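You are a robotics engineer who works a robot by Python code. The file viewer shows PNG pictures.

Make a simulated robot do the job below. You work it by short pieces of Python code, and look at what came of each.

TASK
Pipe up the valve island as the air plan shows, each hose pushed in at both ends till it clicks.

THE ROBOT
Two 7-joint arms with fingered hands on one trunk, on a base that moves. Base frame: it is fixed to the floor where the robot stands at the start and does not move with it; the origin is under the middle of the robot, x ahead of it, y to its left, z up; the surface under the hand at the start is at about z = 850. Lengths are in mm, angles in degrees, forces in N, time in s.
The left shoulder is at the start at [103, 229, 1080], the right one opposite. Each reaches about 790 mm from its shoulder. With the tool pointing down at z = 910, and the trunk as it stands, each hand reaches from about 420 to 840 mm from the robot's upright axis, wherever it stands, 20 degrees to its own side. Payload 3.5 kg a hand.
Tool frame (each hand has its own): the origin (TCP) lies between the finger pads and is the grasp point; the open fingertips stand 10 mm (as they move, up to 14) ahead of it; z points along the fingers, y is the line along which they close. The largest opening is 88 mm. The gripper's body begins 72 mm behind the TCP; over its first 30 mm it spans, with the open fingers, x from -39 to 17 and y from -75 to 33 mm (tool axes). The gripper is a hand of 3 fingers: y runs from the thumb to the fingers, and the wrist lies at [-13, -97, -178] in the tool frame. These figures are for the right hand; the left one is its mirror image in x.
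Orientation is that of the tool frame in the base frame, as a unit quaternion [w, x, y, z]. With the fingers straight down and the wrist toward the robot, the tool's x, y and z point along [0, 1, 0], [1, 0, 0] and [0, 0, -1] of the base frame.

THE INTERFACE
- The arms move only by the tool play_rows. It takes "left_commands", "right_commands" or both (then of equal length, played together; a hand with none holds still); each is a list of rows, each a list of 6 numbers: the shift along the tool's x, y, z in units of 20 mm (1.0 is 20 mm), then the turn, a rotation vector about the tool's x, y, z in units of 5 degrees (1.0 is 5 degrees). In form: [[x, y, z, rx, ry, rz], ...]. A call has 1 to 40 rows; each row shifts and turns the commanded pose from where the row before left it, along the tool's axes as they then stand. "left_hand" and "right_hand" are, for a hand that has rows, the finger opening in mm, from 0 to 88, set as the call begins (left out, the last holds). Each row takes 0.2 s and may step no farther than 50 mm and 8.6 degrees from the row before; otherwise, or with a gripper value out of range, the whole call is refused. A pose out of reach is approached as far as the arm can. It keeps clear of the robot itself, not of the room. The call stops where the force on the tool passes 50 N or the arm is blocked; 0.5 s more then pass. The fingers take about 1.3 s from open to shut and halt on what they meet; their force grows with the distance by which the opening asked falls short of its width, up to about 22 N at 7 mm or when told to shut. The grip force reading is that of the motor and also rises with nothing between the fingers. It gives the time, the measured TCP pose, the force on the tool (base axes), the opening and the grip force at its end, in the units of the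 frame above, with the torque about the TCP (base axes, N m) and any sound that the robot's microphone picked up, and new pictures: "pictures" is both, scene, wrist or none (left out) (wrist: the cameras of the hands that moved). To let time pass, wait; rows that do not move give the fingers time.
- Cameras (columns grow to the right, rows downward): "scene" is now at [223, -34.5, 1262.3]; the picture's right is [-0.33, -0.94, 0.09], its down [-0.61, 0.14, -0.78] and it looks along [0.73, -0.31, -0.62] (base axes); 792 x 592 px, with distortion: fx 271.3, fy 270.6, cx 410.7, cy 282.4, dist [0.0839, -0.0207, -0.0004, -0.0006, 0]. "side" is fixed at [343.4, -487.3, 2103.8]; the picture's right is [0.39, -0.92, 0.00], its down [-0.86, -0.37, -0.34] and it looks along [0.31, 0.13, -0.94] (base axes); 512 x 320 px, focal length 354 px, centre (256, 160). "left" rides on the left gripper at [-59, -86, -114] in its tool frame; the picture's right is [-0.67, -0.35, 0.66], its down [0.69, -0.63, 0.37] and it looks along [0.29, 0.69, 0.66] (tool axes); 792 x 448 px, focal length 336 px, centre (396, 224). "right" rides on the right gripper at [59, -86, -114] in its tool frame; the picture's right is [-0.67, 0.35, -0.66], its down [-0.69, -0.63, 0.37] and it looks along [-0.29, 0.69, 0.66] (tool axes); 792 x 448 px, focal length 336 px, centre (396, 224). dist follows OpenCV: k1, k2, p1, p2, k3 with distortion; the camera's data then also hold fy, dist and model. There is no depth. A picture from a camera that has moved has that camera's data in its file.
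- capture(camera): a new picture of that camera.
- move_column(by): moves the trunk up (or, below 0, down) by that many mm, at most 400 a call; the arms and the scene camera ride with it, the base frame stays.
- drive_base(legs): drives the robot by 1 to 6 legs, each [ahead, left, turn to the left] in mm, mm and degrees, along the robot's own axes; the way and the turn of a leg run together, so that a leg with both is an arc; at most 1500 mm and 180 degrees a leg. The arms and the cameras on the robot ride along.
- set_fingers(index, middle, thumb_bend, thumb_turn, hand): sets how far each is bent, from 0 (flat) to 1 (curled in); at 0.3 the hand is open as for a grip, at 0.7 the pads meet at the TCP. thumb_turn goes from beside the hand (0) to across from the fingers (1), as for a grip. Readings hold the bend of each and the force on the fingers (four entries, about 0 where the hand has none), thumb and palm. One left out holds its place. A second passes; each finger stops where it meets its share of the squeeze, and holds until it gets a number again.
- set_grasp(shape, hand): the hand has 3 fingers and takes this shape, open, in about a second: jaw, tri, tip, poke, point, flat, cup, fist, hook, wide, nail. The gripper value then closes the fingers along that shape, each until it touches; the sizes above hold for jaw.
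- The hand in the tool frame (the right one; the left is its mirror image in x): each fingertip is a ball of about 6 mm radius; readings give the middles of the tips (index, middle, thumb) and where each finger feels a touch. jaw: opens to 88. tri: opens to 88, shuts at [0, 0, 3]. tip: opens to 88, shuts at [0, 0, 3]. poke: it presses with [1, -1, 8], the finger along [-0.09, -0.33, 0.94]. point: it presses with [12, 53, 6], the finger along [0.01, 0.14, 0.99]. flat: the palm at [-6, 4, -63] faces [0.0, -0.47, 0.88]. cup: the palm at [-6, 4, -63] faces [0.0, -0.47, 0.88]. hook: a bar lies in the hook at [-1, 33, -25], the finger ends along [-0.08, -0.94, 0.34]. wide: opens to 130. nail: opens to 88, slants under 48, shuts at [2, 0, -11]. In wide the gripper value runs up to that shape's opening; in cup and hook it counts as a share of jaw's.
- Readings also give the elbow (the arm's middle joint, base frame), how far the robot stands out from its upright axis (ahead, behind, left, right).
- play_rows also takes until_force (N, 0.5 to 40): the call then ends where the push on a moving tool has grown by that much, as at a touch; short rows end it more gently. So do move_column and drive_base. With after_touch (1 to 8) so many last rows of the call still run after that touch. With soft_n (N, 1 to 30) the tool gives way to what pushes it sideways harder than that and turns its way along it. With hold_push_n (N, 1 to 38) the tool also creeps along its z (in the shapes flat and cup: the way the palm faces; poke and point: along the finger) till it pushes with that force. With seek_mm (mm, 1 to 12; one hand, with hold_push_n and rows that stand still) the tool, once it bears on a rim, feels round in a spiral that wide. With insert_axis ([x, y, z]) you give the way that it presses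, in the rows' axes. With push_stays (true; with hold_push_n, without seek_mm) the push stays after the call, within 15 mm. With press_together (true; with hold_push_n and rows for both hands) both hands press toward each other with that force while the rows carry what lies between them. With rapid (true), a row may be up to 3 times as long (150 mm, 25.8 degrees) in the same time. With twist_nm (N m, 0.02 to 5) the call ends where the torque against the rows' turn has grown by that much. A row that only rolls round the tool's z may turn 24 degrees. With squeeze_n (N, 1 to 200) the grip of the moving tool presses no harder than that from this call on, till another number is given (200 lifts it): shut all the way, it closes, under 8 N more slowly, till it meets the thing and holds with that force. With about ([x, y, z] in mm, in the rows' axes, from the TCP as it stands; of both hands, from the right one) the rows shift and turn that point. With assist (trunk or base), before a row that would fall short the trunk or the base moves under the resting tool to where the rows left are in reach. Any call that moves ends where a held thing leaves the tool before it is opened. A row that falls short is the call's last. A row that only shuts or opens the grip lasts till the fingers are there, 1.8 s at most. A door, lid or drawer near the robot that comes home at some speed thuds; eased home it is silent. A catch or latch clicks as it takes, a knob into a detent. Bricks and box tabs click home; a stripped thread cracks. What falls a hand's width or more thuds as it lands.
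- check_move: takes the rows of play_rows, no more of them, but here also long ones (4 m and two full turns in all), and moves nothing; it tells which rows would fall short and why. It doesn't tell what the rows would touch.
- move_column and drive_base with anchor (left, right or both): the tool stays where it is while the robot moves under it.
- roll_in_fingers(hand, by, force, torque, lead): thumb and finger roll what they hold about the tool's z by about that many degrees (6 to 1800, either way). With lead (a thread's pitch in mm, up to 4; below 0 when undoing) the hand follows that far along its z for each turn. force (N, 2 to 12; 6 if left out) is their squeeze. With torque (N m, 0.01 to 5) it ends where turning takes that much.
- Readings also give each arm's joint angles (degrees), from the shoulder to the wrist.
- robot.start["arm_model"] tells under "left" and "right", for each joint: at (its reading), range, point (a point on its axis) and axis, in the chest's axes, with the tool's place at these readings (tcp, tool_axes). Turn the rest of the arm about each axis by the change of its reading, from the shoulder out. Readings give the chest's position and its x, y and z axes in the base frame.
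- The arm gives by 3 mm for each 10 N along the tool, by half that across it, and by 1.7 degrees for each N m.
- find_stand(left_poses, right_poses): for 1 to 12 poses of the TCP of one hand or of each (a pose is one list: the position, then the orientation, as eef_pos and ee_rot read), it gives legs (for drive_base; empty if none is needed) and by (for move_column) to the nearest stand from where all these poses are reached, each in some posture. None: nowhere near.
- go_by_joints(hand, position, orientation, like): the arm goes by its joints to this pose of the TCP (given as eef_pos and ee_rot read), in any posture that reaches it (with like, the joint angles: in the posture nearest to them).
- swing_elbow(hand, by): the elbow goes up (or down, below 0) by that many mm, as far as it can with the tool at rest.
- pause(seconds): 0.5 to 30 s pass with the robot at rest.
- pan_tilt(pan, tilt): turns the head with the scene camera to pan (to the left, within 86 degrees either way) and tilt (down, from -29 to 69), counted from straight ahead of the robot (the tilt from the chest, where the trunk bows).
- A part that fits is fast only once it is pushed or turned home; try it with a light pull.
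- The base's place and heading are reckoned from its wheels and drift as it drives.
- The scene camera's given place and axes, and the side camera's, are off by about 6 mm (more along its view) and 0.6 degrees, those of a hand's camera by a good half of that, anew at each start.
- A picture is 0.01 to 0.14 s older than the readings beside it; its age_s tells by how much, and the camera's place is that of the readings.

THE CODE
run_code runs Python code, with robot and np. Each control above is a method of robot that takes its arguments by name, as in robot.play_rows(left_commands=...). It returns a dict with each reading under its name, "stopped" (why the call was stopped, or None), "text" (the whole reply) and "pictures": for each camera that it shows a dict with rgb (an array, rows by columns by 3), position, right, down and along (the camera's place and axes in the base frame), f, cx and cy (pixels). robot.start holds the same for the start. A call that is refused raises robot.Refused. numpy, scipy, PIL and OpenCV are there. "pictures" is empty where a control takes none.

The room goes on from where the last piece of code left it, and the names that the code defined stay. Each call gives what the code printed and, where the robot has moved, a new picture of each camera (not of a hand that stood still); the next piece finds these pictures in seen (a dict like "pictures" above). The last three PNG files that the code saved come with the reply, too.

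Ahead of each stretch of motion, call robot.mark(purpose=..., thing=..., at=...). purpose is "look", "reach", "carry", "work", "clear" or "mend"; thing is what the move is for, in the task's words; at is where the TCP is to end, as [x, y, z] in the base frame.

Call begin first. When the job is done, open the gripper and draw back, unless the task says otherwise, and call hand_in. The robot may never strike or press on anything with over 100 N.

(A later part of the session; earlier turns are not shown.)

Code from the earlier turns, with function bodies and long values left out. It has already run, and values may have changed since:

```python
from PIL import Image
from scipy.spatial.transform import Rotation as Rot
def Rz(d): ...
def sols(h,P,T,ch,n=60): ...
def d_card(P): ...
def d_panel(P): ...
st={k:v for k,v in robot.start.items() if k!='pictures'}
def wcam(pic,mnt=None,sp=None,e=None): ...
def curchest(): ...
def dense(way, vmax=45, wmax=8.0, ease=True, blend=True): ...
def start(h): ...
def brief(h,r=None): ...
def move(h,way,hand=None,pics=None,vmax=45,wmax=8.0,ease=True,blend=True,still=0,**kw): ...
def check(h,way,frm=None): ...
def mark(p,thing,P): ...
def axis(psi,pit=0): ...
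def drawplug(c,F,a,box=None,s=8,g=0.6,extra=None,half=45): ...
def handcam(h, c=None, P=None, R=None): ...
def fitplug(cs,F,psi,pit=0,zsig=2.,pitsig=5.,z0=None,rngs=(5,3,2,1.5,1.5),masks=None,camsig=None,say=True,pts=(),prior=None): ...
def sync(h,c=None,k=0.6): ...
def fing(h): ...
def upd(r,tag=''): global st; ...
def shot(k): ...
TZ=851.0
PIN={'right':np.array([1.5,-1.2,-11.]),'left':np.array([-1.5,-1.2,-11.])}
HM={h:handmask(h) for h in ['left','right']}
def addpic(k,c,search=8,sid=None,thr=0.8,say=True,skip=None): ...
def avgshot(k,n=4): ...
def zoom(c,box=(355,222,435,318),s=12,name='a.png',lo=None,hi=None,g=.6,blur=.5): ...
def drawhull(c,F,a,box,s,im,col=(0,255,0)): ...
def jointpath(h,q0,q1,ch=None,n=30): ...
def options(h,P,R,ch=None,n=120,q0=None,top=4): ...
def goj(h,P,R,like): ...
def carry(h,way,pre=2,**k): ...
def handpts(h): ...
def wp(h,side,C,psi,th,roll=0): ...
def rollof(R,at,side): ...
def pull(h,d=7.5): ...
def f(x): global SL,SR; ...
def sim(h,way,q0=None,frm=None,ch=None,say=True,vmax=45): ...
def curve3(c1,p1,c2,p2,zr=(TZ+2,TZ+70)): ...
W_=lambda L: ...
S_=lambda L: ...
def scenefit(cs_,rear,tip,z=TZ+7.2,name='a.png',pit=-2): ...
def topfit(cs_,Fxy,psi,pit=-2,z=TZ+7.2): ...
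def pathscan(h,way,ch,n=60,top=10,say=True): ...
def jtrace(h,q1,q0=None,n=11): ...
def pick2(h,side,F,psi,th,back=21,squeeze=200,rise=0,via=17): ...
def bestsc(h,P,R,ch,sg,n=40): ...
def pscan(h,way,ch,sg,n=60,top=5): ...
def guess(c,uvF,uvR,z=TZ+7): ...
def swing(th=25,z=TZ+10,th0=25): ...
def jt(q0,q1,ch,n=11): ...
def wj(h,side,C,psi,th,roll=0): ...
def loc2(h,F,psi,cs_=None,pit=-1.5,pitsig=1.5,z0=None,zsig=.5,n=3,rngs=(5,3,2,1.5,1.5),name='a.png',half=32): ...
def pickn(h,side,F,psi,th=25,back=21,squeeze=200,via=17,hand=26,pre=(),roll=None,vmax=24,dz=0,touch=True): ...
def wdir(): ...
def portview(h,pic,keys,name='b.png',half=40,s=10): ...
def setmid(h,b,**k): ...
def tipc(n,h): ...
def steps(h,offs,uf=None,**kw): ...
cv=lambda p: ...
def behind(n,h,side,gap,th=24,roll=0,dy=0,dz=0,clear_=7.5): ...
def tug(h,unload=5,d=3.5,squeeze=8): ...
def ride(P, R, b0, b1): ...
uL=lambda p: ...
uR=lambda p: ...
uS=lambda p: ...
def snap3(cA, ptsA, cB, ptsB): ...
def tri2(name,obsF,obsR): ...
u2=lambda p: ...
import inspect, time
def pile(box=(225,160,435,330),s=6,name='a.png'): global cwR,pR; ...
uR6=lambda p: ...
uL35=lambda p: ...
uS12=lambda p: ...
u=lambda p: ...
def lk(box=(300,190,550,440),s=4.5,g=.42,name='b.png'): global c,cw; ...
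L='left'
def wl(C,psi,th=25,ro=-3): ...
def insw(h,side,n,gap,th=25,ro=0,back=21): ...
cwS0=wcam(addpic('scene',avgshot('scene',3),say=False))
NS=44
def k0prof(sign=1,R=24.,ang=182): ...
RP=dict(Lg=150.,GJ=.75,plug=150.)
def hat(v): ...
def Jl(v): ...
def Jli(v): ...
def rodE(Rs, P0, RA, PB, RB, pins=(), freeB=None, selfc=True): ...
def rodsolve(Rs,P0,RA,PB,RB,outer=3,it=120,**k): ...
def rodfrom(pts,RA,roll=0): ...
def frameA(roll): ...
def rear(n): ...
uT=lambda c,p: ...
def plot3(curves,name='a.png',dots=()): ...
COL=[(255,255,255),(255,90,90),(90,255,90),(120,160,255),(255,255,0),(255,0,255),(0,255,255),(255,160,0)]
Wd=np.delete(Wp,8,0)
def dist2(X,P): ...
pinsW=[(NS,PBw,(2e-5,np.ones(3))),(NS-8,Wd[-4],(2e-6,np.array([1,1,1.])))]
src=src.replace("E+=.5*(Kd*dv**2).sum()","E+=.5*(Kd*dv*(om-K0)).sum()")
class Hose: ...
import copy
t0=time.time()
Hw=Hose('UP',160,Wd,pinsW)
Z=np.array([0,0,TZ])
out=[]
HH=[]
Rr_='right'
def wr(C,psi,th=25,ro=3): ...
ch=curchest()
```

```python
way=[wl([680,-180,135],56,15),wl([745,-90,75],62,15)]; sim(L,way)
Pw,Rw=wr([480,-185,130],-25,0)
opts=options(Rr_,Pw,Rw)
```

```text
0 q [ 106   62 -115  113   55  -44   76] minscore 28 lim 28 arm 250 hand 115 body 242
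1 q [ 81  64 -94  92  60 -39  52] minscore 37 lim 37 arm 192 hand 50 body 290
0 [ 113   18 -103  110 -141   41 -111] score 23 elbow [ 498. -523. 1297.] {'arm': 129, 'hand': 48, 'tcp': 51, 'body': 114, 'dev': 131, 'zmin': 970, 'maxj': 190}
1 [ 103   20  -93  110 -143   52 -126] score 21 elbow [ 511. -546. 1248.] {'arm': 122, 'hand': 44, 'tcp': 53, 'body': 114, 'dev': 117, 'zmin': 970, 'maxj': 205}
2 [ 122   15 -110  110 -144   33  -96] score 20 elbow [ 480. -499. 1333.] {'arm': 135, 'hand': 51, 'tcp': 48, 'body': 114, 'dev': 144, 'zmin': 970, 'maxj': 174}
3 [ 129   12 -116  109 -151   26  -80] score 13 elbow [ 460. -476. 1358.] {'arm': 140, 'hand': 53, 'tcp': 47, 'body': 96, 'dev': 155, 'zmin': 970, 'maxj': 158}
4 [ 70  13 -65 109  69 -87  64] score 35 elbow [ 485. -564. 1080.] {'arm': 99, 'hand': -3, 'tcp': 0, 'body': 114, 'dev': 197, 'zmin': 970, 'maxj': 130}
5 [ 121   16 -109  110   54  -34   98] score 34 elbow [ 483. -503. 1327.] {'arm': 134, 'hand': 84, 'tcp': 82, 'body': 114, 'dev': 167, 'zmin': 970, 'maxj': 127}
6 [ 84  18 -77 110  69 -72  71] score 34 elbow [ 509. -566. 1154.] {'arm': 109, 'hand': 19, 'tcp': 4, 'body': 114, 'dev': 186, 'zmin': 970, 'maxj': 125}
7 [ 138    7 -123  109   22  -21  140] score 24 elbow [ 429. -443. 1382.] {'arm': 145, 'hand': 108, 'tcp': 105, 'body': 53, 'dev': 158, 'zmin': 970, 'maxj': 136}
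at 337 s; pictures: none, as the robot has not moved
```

```python
w=[wr([483,-155,45],-25,0),wr([483,-155,14],-25,0),wr([510,-200,190],-20,0),wr([480,-420,160],25,0),wr([495,-590,12],65,0)]
sim(Rr_,w,q0=opts[5],frm=(Pw,Rw)); jtrace(Rr_,opts[5])
mark('reach','pink hose',way[-1][0])
r=move(L,way,vmax=40)
mark('mend','white hose, to be laid aside',w[1][0])
r=goj(Rr_,Pw,Rw,opts[5])
```

```text
0 q [ 89  10 -95  97  55 -52  77] minscore 33 lim 33 arm 135 hand 59 body 117
1 q [ 78   9 -90  93  52 -56  69] minscore 32 lim 32 arm 118 hand 28 body 104
2 q [ 79  19 -61 108  83 -82  54] minscore 35 lim 35 arm 122 hand 63 body 130
3 q [  40   25  -20  120  137 -136   12] minscore 24 lim 24 arm 85 hand 119 body 149
4 q [  48   59  -58   98  143 -113  -74] minscore 21 lim 21 arm 41 hand -5 body 176
[[515, -618, 1142], [549, -617, 1166], [581, -605, 1178], [611, -573, 1180], [634, -518, 1176], [642, -442, 1166], [628, -356, 1149], [593, -274, 1122], [546, -212, 1080], [503, -181, 1026], [482, -184, 970]]
left t=339.9 P=[749.6 -87.3 913.8] F=[0.2 0.4 0. ] M=[ 0.   -0.03  0.04] w=26.0 g=0.1 q=[ 80  65 -92  94  60 -41  52] el=[ 432.   95. 1209.] err=[ 1.  -0.3 -2. ] 0.1deg
   left joints allow a turn about the tool's z of : [10.0, -100.0]
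Traceback (most recent call last):
  File "code278", line 7, in <module>
    r=goj(Rr_,Pw,Rw,opts[5])
  File "code57", line 3, in goj
    r=upd(robot.go_by_joints(hand=h,position=[float(v) for v in w2b(P)],orientation=[float(v) for v in quat(Rb2w().T@R)],like=[float(v) for v in like])); CMD[h]=(np.array(P,float),R); brief(h,r); return r
          ~~~~~~~~~~~~~~~~~~^^^^^^^^^^^^^^^^^^^^^^^^^^^^^^^^^^^^^^^^^^^^^^^^^^^^^^^^^^^^^^^^^^^^^^^^^^^^^^^^^^^^^^^^^^^^^^^^^^^^^^^^^^^^^^^^^^^^^^^^^^^
Refused: it found no way there; nothing moved
at 340 s; pictures: scene, left, side
```

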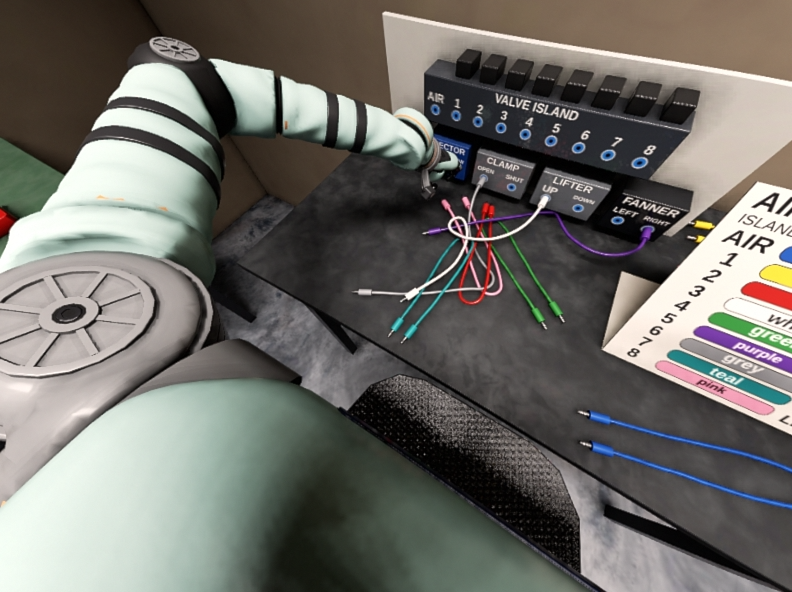

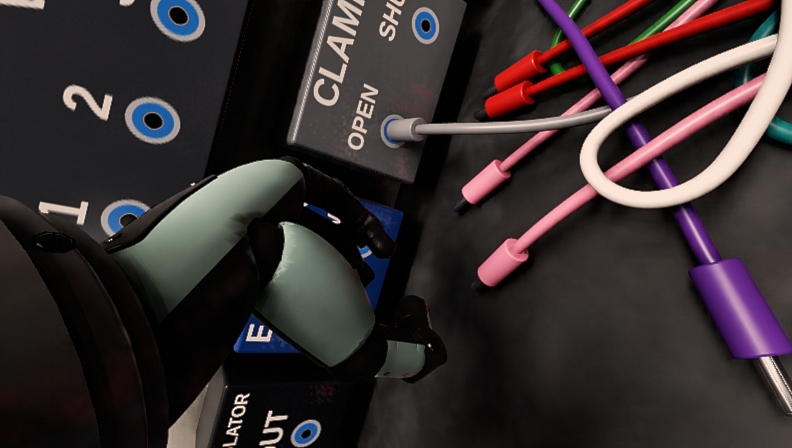

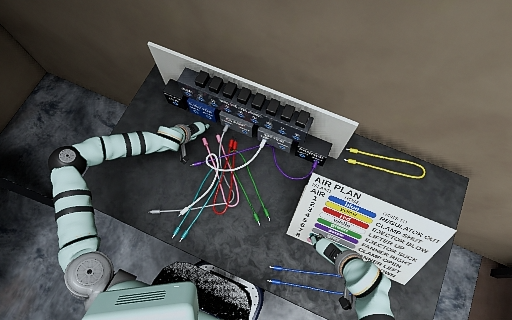

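```python
for C,psi,th in [([470,-330,170],-25,0),([470,-260,150],-25,10),([450,-400,200],-10,10)]:
    print(C); opts=options(Rr_,*wr(C,psi,th),top=5)
```

```text
[470, -330, 170]
0 [ 34   2 -27 134 154 149 120] score 10 elbow [ 362. -562.  939.] {'arm': 37, 'hand': 10, 'tcp': 17, 'body': 65, 'dev': 234, 'zmin': 992, 'maxj': 166}
1 [ 146   28 -137  135  153   26  -27] score 9 elbow [ 410. -541. 1446.] {'arm': 195, 'hand': 171, 'tcp': 161, 'body': 91, 'dev': 189, 'zmin': 1010, 'maxj': 165}
2 [ 125   45 -117  136 -153   31  -97] score 8 elbow [ 461. -642. 1376.] {'arm': 198, 'hand': 85, 'tcp': 92, 'body': 100, 'dev': 91, 'zmin': 1010, 'maxj': 176}
3 [  75   46  -66  136 -145   77 -158] score 8 elbow [ 478. -714. 1157.] {'arm': 155, 'hand': 94, 'tcp': 124, 'body': 100, 'dev': 39, 'zmin': 1010, 'maxj': 237}
4 [ 113   49 -105  136 -143   41 -118] score 8 elbow [ 475. -676. 1328.] {'arm': 196, 'hand': 88, 'tcp': 101, 'body': 100, 'dev': 73, 'zmin': 1010, 'maxj': 196}
5 [  44   18  -35  135   90 -124   60] score 9 elbow [ 411. -633.  980.] {'arm': 79, 'hand': 24, 'tcp': 19, 'body': 100, 'dev': 144, 'zmin': 998, 'maxj': 160}
6 [ 143   31 -135  135   -4  -25  154] score 9 elbow [ 420. -560. 1439.] {'arm': 196, 'hand': 141, 'tcp': 132, 'body': 95, 'dev': 107, 'zmin': 1010, 'maxj': 125}
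7 [ 131   42 -122  136   32  -28  111] score 8 elbow [ 451. -621. 1397.] {'arm': 198, 'hand': 140, 'tcp': 129, 'body': 100, 'dev': 111, 'zmin': 1010, 'maxj': 112}
8 [ 69  43 -61 136  80 -83  64] score 8 elbow [ 474. -711. 1130.] {'arm': 146, 'hand': 64, 'tcp': 54, 'body': 100, 'dev': 126, 'zmin': 1010, 'maxj': 118}
9 [ 120   47 -111  136   51  -36   90] score 8 elbow [ 468. -659. 1355.] {'arm': 197, 'hand': 130, 'tcp': 118, 'body': 100, 'dev': 114, 'zmin': 1010, 'maxj': 101}
[470, -260, 150]
0 [ 37  -3 -43 126 147 134 131] score 17 elbow [ 363. -528.  944.] {'arm': 40, 'hand': -5, 'tcp': -2, 'body': 52, 'dev': 194, 'zmin': 977, 'maxj': 159}
1 [ 112   30 -100  128 -154   60 -118] score 10 elbow [ 500. -581. 1306.] {'arm': 172, 'hand': 82, 'tcp': 91, 'body': 88, 'dev': 75, 'zmin': 991, 'maxj': 196}
2 [ 125   26 -110  128 -155   49 -100] score 9 elbow [ 477. -547. 1359.] {'arm': 179, 'hand': 88, 'tcp': 87, 'body': 88, 'dev': 92, 'zmin': 991, 'maxj': 178}
3 [  97   31  -87  128 -157   74 -137] score 7 elbow [ 512. -609. 1231.] {'arm': 161, 'hand': 76, 'tcp': 95, 'body': 88, 'dev': 63, 'zmin': 991, 'maxj': 215}
4 [ 28 -13 -39 126 134 139 114] score 6 elbow [ 315. -488.  931.] {'arm': 21, 'hand': -7, 'tcp': 4, 'body': -4, 'dev': 179, 'zmin': 963, 'maxj': 157}
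5 [  35   -5  -42  126   65 -135   49] score 18 elbow [ 355. -522.  941.] {'arm': 36, 'hand': -15, 'tcp': -2, 'body': 42, 'dev': 187, 'zmin': 942, 'maxj': 170}
6 [  54   14  -53  127   71 -116   64] score 17 elbow [ 445. -591. 1012.] {'arm': 110, 'hand': 2, 'tcp': -1, 'body': 88, 'dev': 168, 'zmin': 981, 'maxj': 152}
7 [ 131   24 -115  128   45  -44  114] score 16 elbow [ 460. -526. 1383.] {'arm': 181, 'hand': 123, 'tcp': 114, 'body': 88, 'dev': 147, 'zmin': 991, 'maxj': 120}
8 [ 83  29 -76 128  68 -87  78] score 16 elbow [ 508. -619. 1161.] {'arm': 132, 'hand': 49, 'tcp': 36, 'body': 88, 'dev': 151, 'zmin': 991, 'maxj': 122}
9 [ 113   30 -101  128   58  -59   95] score 16 elbow [ 499. -579. 1311.] {'arm': 173, 'hand': 98, 'tcp': 87, 'body': 88, 'dev': 145, 'zmin': 991, 'maxj': 114}
[450, -400, 200]
at 340 s; pictures: none, as the robot has not moved
```

```python
def trygoj(h,cands,minclear=70,maxdev=170):
    for P,R,sg,like in cands:
        Q,pts=sols(h,P,R,curchest(),120); ok=[i for i in range(len(Q)) if Q[i,5]*sg>0]; q=Q[min(ok,key=lambda i:np.abs(Q[i]-like).sum())]; jp=jointpath(h,st[h+'_joint angles'],q); print(q.round(),jp)
        if min(jp['arm'],jp['hand'],jp['tcp'])<minclear or jp['dev']>maxdev: continue
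        try: return goj(h,P,R,q)
        except robot.Refused as e: print('refused',e)
r=trygoj(Rr_,[(*wr([470,-260,150],-25,10),-1,np.array([113,30,-101,128,58,-59,95])),(*wr([470,-260,150],-25,10),-1,np.array([131,24,-115,128,45,-44,114])),(*wr([480,-320,170],-25,0),-1,np.array([120,47,-111,136,51,-36,90]))])
```

```text
[ 112.   30. -100.  128.   59.  -60.   94.] {'arm': 172, 'hand': 96, 'tcp': 85, 'body': 88, 'dev': 146, 'zmin': 991, 'maxj': 114}
refused it found no way there; nothing moved
[ 132.   23. -116.  128.   43.  -43.  116.] {'arm': 182, 'hand': 125, 'tcp': 116, 'body': 88, 'dev': 148, 'zmin': 991, 'maxj': 121}
refused it found no way there; nothing moved
[ 117.   46. -108.  133.   56.  -37.   85.] {'arm': 189, 'hand': 121, 'tcp': 109, 'body': 110, 'dev': 117, 'zmin': 1010, 'maxj': 98}
refused it found no way there; nothing moved
at 340 s; pictures: scene, side
```

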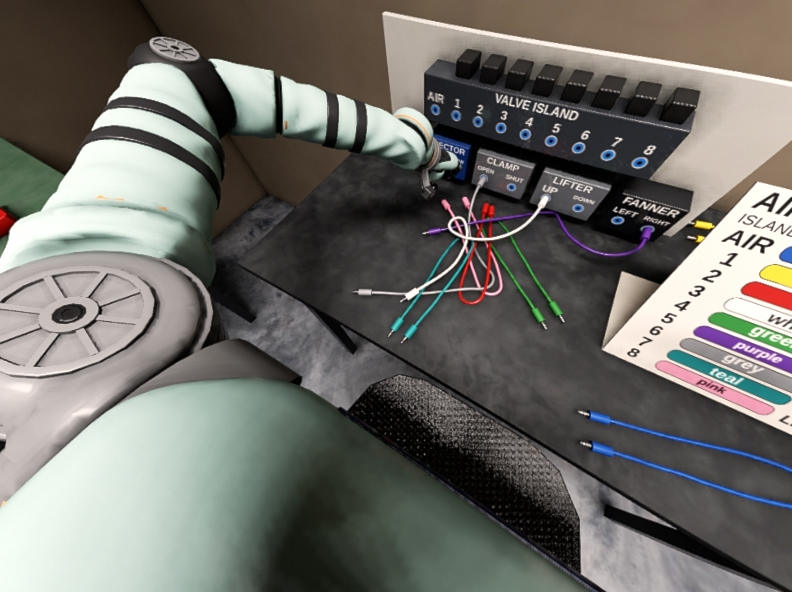

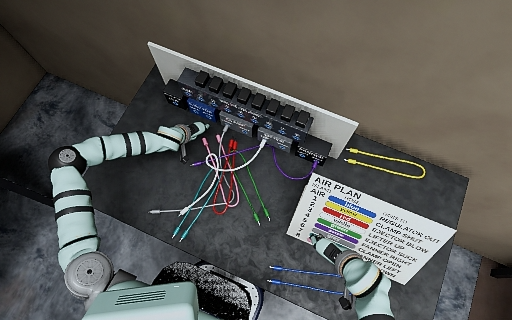

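```python
w0=[wr([520,-450,260],-15,10),wr([485,-200,120],-25,0),wr([483,-155,14],-25,0)]
print(check(Rr_,w0))
print(check(Rr_,w0+[wr([510,-200,190],-20,0),wr([480,-420,160],25,0),wr([485,-580,12],55,0)]))
print(robot.start['arm_model']['right'] if not isinstance(robot.start['arm_model']['right'],dict) else {k:(v if k!='joints' else [j['range'] for j in v]) for k,v in robot.start['arm_model']['right'].items()})
```

```text
('right hand would fall short: row 9, 10, 11, 12, 13 (row 9: joint 5, 7 at its end (1 is at the shoulder); short by 19.0 mm and 1.0 degrees; another posture of the arm reaches the last pose; with assist the robot looks for a place from which the rows are in reach)', 13)
('right hand would fall short: row 9, 10, 11, 12, 13 (row 9: joint 5, 7 at its end (1 is at the shoulder); short by 13.0 mm and 1.0 degrees; another posture of the arm reaches the last pose; with assist the robot looks for a place from which the rows are in reach)', 28)
{'at': [163.14, 87.54, -84.22, 74.21, 164.26, -151.44, 85.73], 'range': [[-66.0, 170.0], [-23.0, 147.0], [-147.0, 147.0], [2.0, 144.0], [-164.0, 164.0], [-164.0, 164.0], [-172.0, 172.0]], 'point': [[36.2, -171.8, 0.7], [41.8, -227.6, 38.0], [50.4, -300.3, 91.0], [75.5, -452.6, 237.5], [94.4, -447.3, 331.4], [131.8, -378.7, 509.4], [175.3, -378.8, 475.7]], 'axis': [[-0.0013, -0.955, 0.2966], [0.9579, -0.0863, -0.2738], [0.0953, -0.804, 0.587], [-0.9803, 0.0266, 0.1957], [0.1923, 0.3528, 0.9157], [0.9238, -0.0654, 0.3774], [0.7912, -0.0016, -0.6116]], 'slides': [False, False, False, False, False, False, False], 'tcp': [272.2, -366.4, 363.4], 'tool_axes': [[0.0013, 1.0, -0.001], [0.9646, -0.001, 0.2638], [0.2638, -0.0013, -0.9646]]}
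at 340 s; pictures: scene, side
```

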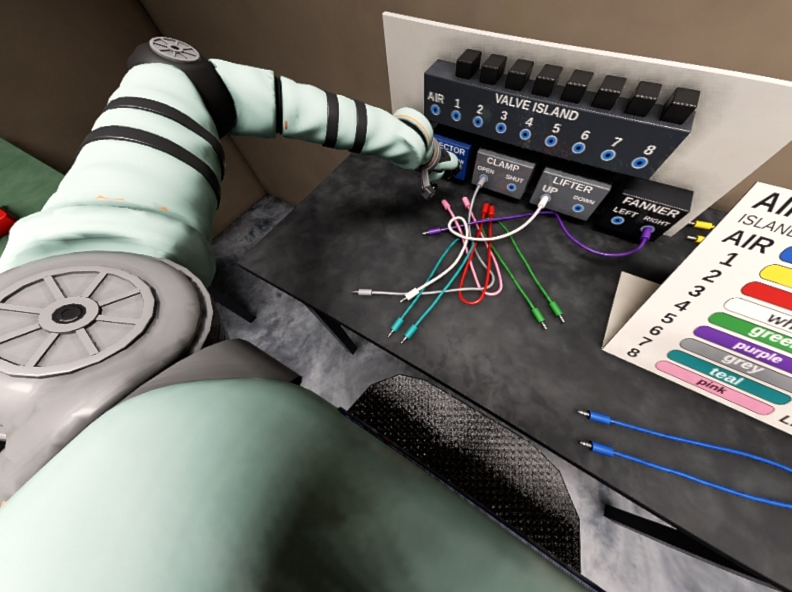

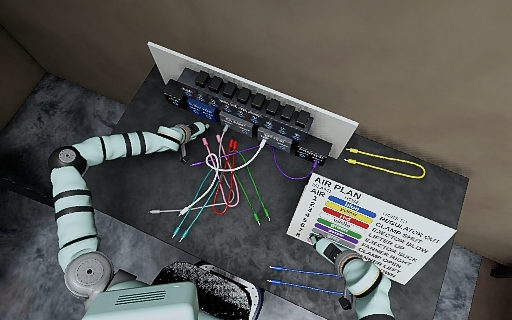

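```python
for th,ro in [(-15,3),(15,3),(0,-12),(0,15),(-15,-12),(-15,15),(-25,3)]:
    w0=[wr([520,-450,260],-15,th,ro),wr([485,-200,120],-25,th,ro),wr([483,-155,14],-25,th,ro),wr([510,-200,190],-20,th,ro),wr([480,-420,160],25,th,ro),wr([485,-580,12],55,th,ro)]
    t,n_=check(Rr_,w0); print(th,ro,n_,t[:170])
```

```text
-15 3 29 every row is in reach
15 3 28 right hand would fall short: row 8, 9, 10, 11, 12, 13 (row 8: joint 5, 7 at its end (1 is at the shoulder); short by 29.0 mm and 1.0 degrees; another posture of the arm r
0 -12 28 right hand would fall short: row 11, 12 (row 11: joint 5, 7 at its end (1 is at the shoulder); short by 23.0 mm and 1.0 degrees; another posture of the arm reaches the la
0 15 28 every row is in reach
-15 -12 29 every row is in reach
-15 15 29 every row is in reach
-25 3 30 every row is in reach
at 340 s; pictures: scene, side
```

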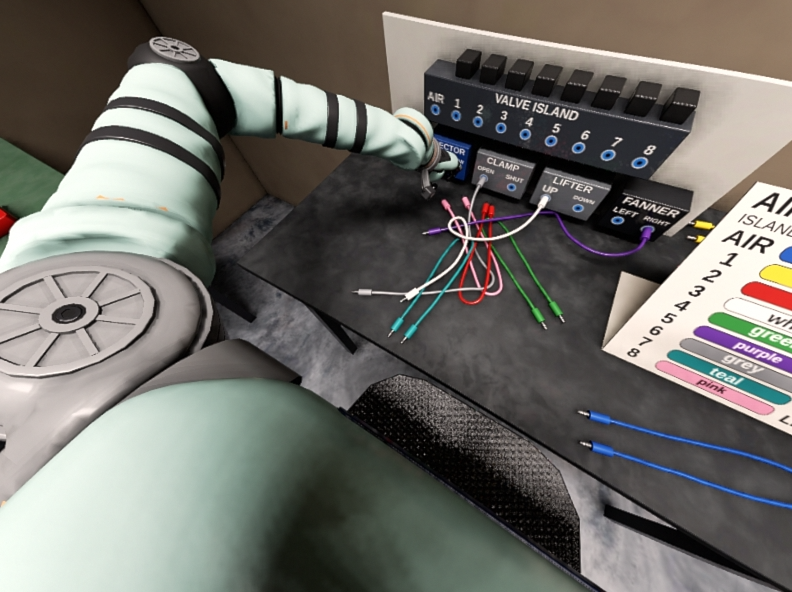

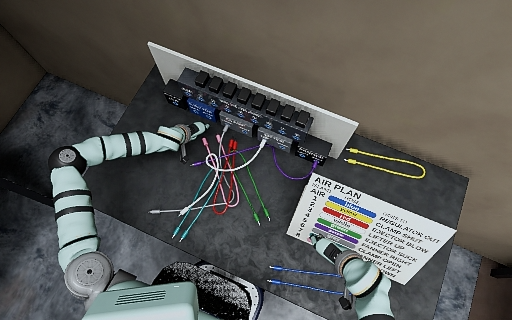

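```python
def hclear(h,P,R):
    Hs=np.vstack([handpts(h),[[-13 if h=='right' else 13,-97,-178,48]]]); X=P+Hs[:,:3]@R.T; return (np.minimum(d_card(X),d_panel(X))-Hs[:,3]).round()
for C,psi,th,ro in [([485,-580,12],55,-15,3),([485,-580,12],55,15,3),([480,-580,12],55,15,-12),([470,-570,12],50,15,-8),([470,-570,12],60,20,-8)]:
    print(C,psi,th,ro,hclear(Rr_,*wr(C,psi,th,ro)))
w0=[wr([520,-450,260],-15,-15),wr([485,-200,120],-25,-15),wr([483,-155,45],-25,-15)]
print([hclear(Rr_,*p).min() for p in dense([start(Rr_)]+w0)])
print(check(Rr_,w0+[wr([483,-155,14],-25,-15),wr([510,-200,190],-20,-15),wr([470,-420,160],25,5,0),wr([470,-570,12],55,15,-8)]))
```

```text
[485, -580, 12] 55 -15 3 [ 38.  37.  13.  43.  62.  74.  24. -19.]
[485, -580, 12] 55 15 3 [51. 57. 41. 64. 78. 83. 31. 27.]
[480, -580, 12] 55 15 -12 [82. 89. 69. 83. 91. 89. 45. 74.]
[470, -570, 12] 50 15 -8 [92. 97. 74. 89. 97. 97. 53. 77.]
[470, -570, 12] 60 20 -8 [ 74.  85.  73.  89. 100. 100.  51.  71.]
[np.float64(173.0), np.float64(166.0), np.float64(158.0), np.float64(154.0), np.float64(141.0), np.float64(139.0), np.float64(148.0), np.float64(155.0), np.float64(166.0), np.float64(181.0), np.float64(197.0), np.float64(213.0), np.float64(222.0), np.float64(226.0), np.float64(229.0)]
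('every row is in reach', 29)
at 340 s; pictures: scene, side
```

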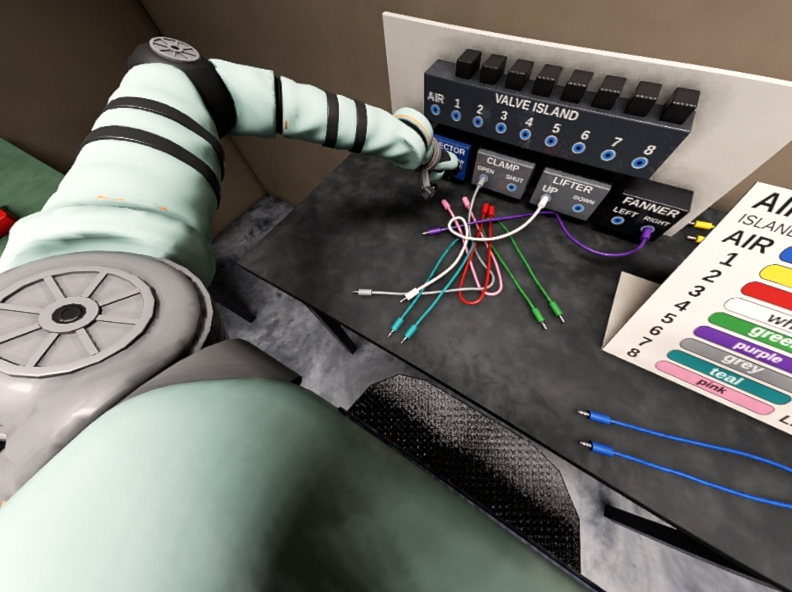

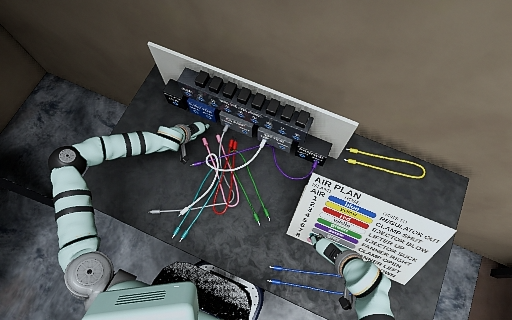

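```python
cwS=wcam(addpic('scene',avgshot('scene',3),say=False))
h='right'; mark('mend','white hose, to be laid aside',wr([483,-155,14],-25,-15)[0])
r=move(h,w0,hand=24)
c=avgshot(h,3); cw=handcam(h,c,*sync(h,c))
Fw,psw,piw=fitplug([cw,cwS,cwS0],np.array([470.,-148,TZ+14]),155,0,zsig=3,pitsig=6,camsig=[.3,.8,.8])
Image.fromarray(np.hstack([drawplug(c_,Fw,axis(psw,piw),half=32) for c_ in (cw,cwS,cwS0)])).save('a.png')
```

```text
right t=346.0 P=[ 479.1 -154.   883. ] F=[ 0.1 -0.2 -0.4] M=[-0.03  0.01  0.  ] w=24.1 g=0.1 q=[ 115    5 -121   95    3  -13  146] el=[ 485. -462. 1268.] err=[-3.4 -1.2 -2.1] 0.2deg
   right joints allow a turn about the tool's z of : [10.0, -90.0]
plug [ 467.5 -151.   866.6] psi 157.6 pit 0.8 cam shifts [-0.   0.  -0.   0.1 -0.8 -0.8]
at 346 s; pictures: scene, right, side, a.png
```

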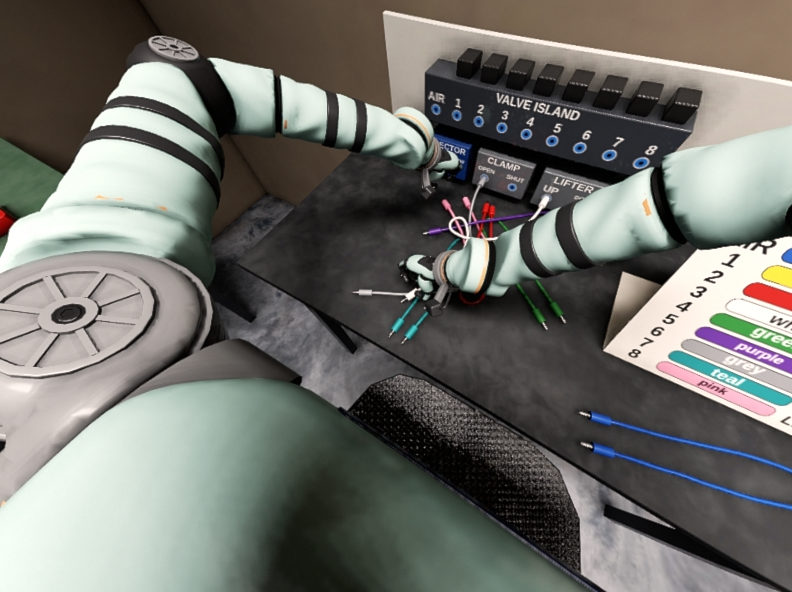

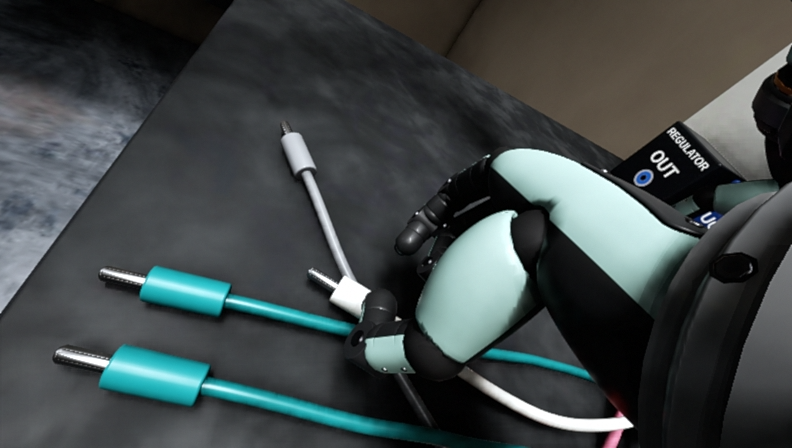

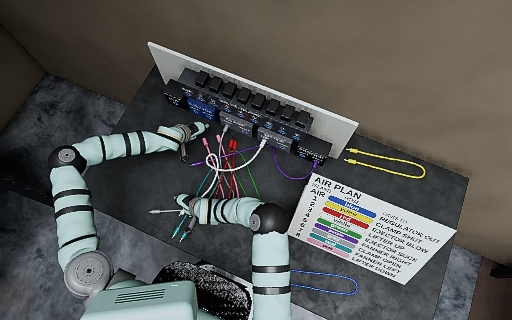

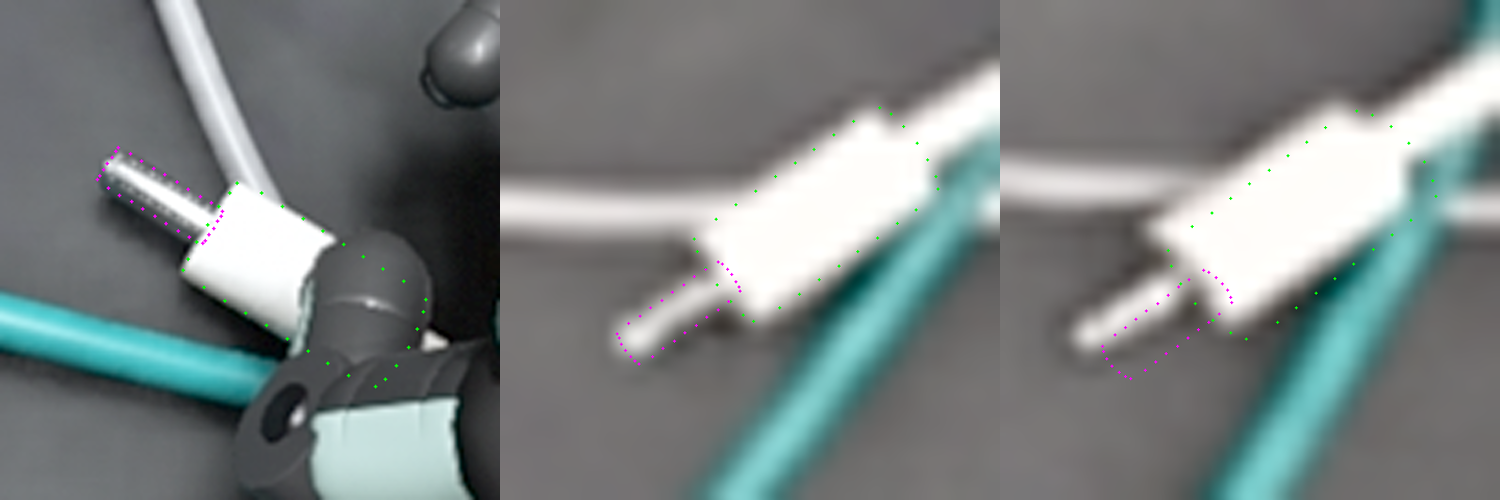

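```python
Fw,psw,piw=fitplug([cw,cwS],Fw,psw,0,zsig=1.5,z0=TZ+13.5,pitsig=4,camsig=[.3,.8])
C=Fw-11*axis(psw,piw); C[2]+=1.0; print(C-Z)
P,R=start(h)
r=move(h,[wr(C-Z+[0,0,14],psw-180,-15,3),wr(C-Z,psw-180,-15,3)],vmax=9,until_force=4); fing(h)
P,R=sync(h,shot(h),.8); print('PIN',P+R@PIN[h]-Z)
r=upd(robot.play_rows(right_commands=[[0]*6]*5,right_hand=0,squeeze_n=200)); brief(h,r); fing(h)
```

```text
plug [ 467.4 -151.   866.2] psi 157.4 pit -1.0 cam shifts [ 0. -0.  0.  0.]
[ 477.53 -155.19   16.4 ]
right t=347.8 P=[ 477.8 -153.3  855.6] F=[ 0.1 -0.3 -0.2] M=[ 0.02 -0.01  0.02] w=24.1 g=0.0 q=[ 110    3 -122   91    1  -12  143] el=[ 489. -456. 1242.] err=[ 0.9 -0.2 -0.9] 0.4deg
   right joints allow a turn about the tool's z of : [10.0, -90.0]
  tips [[1.3, 18.4, -10.4], [-8.7, -2.9, -40.6], [1.2, -18.0, -11.6]] ff [0.0, 0.1, 0.0, 0.0, 0.1, 0.0] touch None
PIN [ 478.7  -155.44   15.56]
right t=349.9 P=[ 477.7 -153.4  855.7] F=[-1.4 -0.7 -0.8] M=[-0.03  0.   -0.04] w=4.6 g=9.9 q=[ 110    3 -122   91    1  -12  143] el=[ 489. -460. 1245.] err=[-0.4 -0.   0.1] 0.2deg
   left_mean force : [-0.02, -0.03, 0.01]
   right_mean force : [0.12, 0.29, 0.03]
   right_touch : [[1.7, 4.1, -5.2], None, [1.1, -8.8, -5.0]]
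   right joints allow a turn about the tool's z of : [10.0, -90.0]
  tips [[4.2, 7.8, -9.7], [-7.9, -2.8, -47.4], [2.2, -12.7, -10.7]] ff [10.6, 0.1, 0.0, 0.1, 10.7, 0.0] touch [[1.7, 4.1, -5.2], None, [1.1, -8.8, -5.0]]
at 350 s; pictures: scene, right, side
```

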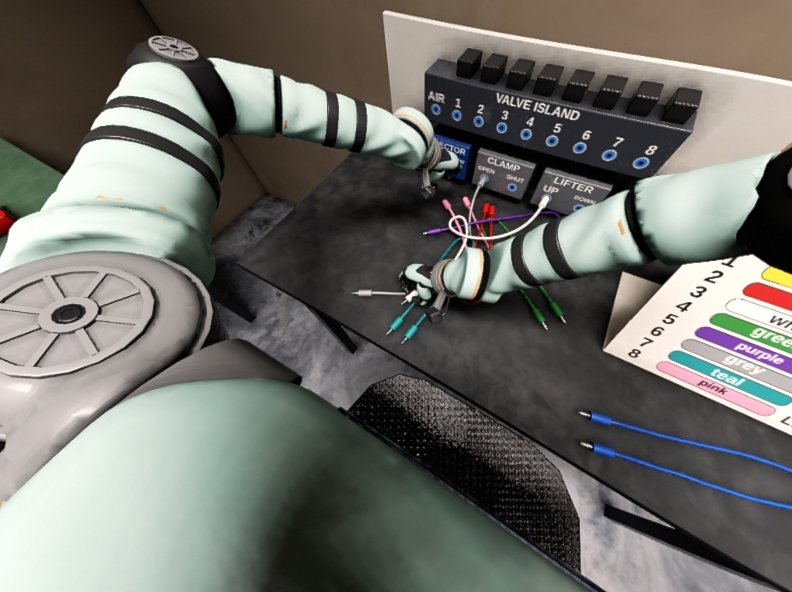

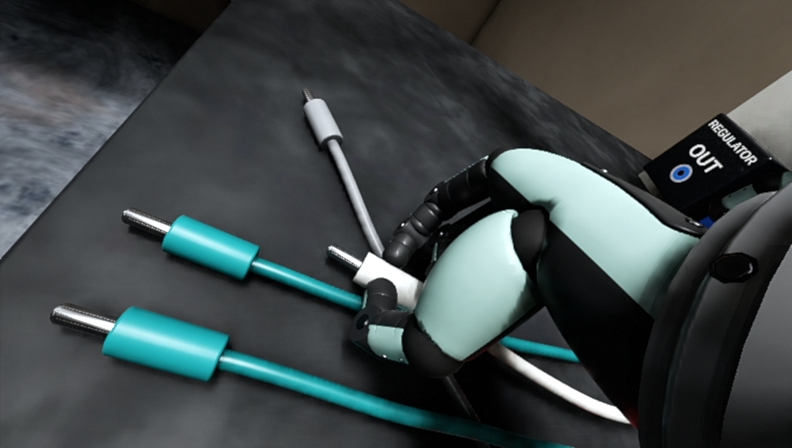

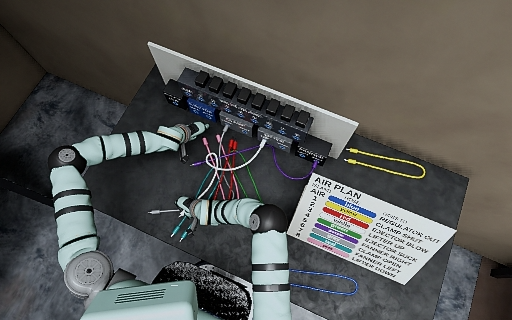

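```python
c=avgshot(h,4); cw=handcam(h,c,*start(h))
F2,ps2,pi2=fitplug([cw],Fw,psw,0,zsig=4,z0=TZ+12,pitsig=4,camsig=[.3],masks=[lambda uv,X: HM[h][np.clip(uv[:,1].astype(int),0,447),np.clip(uv[:,0].astype(int),0,791)]==0])
P,R=start(h); print(R.T@(F2-P), R.T@(F2-11*axis(ps2,pi2)-P))
im=zoom(c,(310,220,450,340),8,None,hi=255,g=.7); Image.fromarray(drawhull(cw,F2,axis(ps2,pi2),(310,220,450,340),8,im)).save('a.png')
cs_=avgshot('scene',3); zoom(cs_,(380,265,440,325),14,'b.png',hi=255,g=.7)
```

```text
plug [ 466.6 -151.7  862.8] psi 155.9 pit -0.0 cam shifts [-0.  0.]
[12.75 -2.62 -4.19] [ 2.13 -2.89 -7.03]
at 350 s; pictures: a.png, b.png
```

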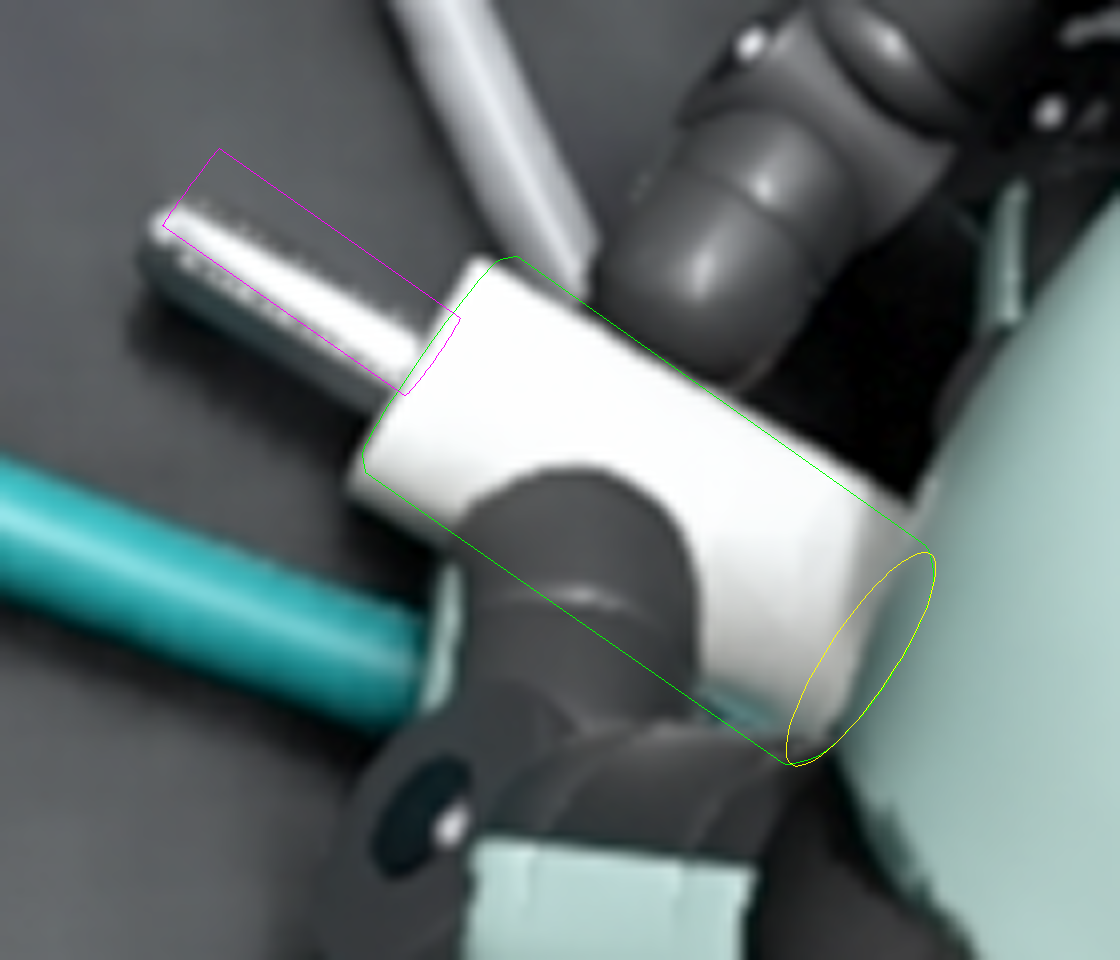

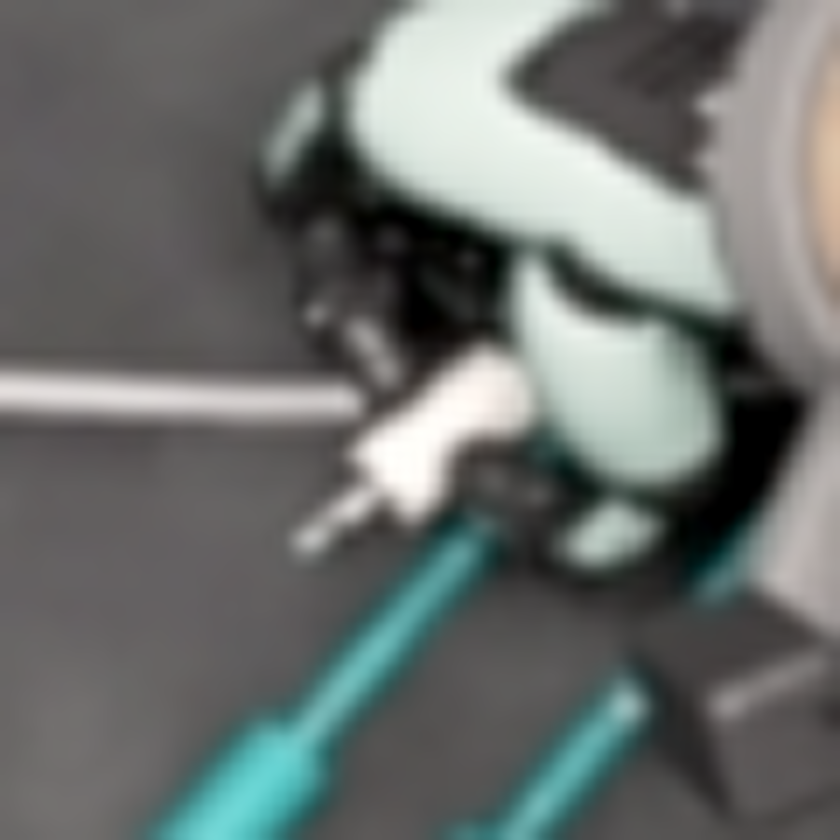

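```python
mark('mend','white hose, laid aside',wr([475,-570,12],55,15,-8)[0])
r=carry(h,[wr([485,-162,55],-22,-15,3)],vmax=18)
```

```text
rows 4
right t=351.3 P=[ 482.8 -160.   896.3] F=[-0.4  0.4 -0.9] M=[0.   0.03 0.01] w=4.6 g=10.1 q=[ 115    7 -120   95    2   -9  142] el=[ 488. -475. 1274.] err=[-1.5 -0.2  1.2] 0.4deg
   right_touch : [[-0.2, 3.6, -4.7], None, [0.5, -9.3, -4.5]]
   right joints allow a turn about the tool's z of : [10.0, -90.0]
  tips [[3.4, 8.1, -9.9], [-8.5, -2.2, -48.8], [2.4, -13.2, -10.4]] ff [11.0, 0.0, 0.0, 0.0, 11.1, 0.0] touch [[-0.2, 3.6, -4.7], None, [0.5, -9.3, -4.5]]
at 351 s; pictures: scene, right, side
```

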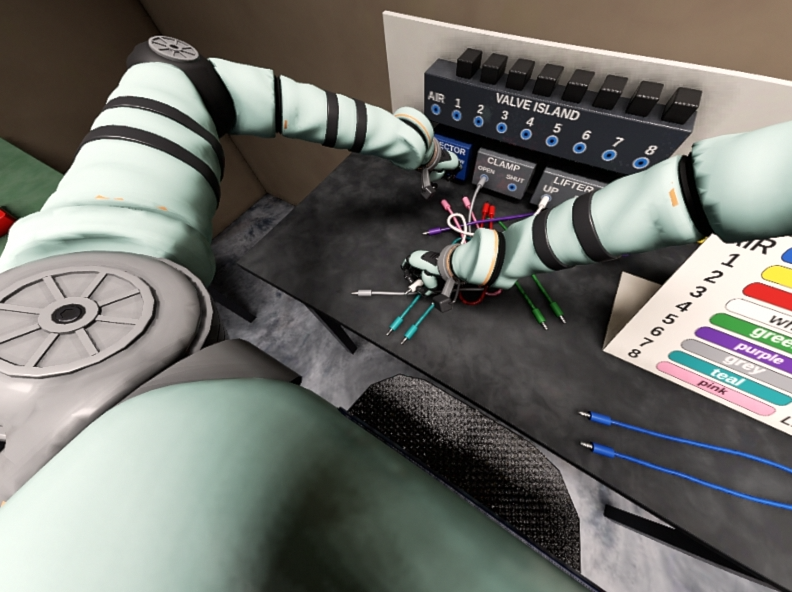

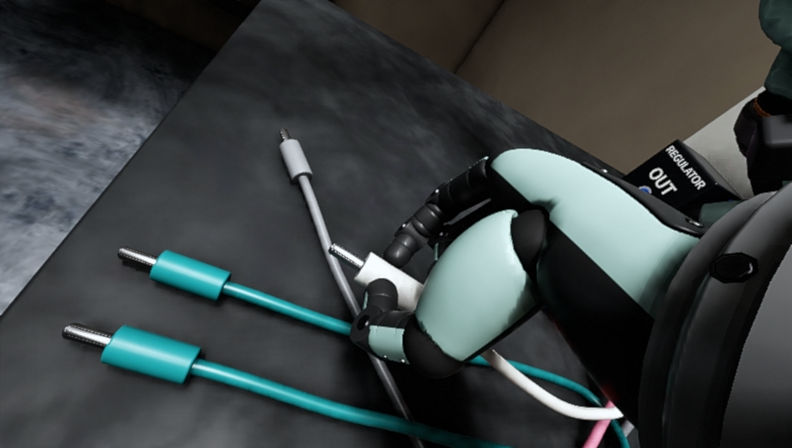

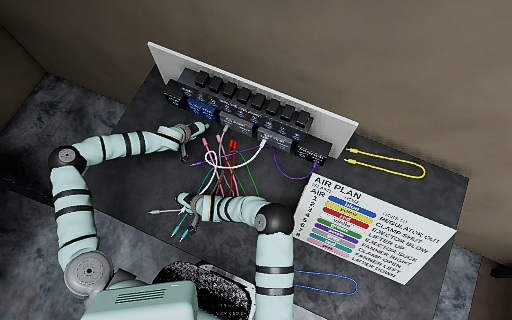

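```python
w=[wr([500,-200,200],-20,-15,3),wr([470,-400,215],20,0,0)]
print(check(h,w+[wr([470,-570,12],55,15,-8)]))
r=carry(h,w,pre=0,vmax=34)
c=avgshot(h,3); zoom(c,(310,200,470,350),7,'a.png',hi=255,g=.7)
cs_=avgshot('scene',2); zoom(cs_,(380,150,680,380),4,'b.png',hi=255,g=.7)
```

```text
('every row is in reach', 15)
rows 13
right t=353.7 P=[ 497.6 -187.8 1030.6] F=[-0.1  0.8 -0.4] M=[-0.01  0.02  0.02] w=0.0 g=22.2 q=[ 132   22 -118  105    5    5  138] el=[ 457. -520. 1386.] err=[ 26.6 210.6 -24.4] 42.6deg
  STOPPED: stopped in row 7 (right hand): the held thing left the tool; the commanded pose is now the measured one
   right joints allow a turn about the tool's z of : [20.0, -120.0]
   heard : thud
   stopped in row 7 (right hand) : the held thing left the tool; the commanded pose is now the measured one
  tips [[4.3, 1.2, -12.7], [-8.5, -2.2, -48.8], [2.2, -6.0, -11.7]] ff [0.1, 0.1, 0.0, 0.0, 0.0, 0.0] touch None
at 354 s; pictures: scene, right, side, a.png, b.png
```

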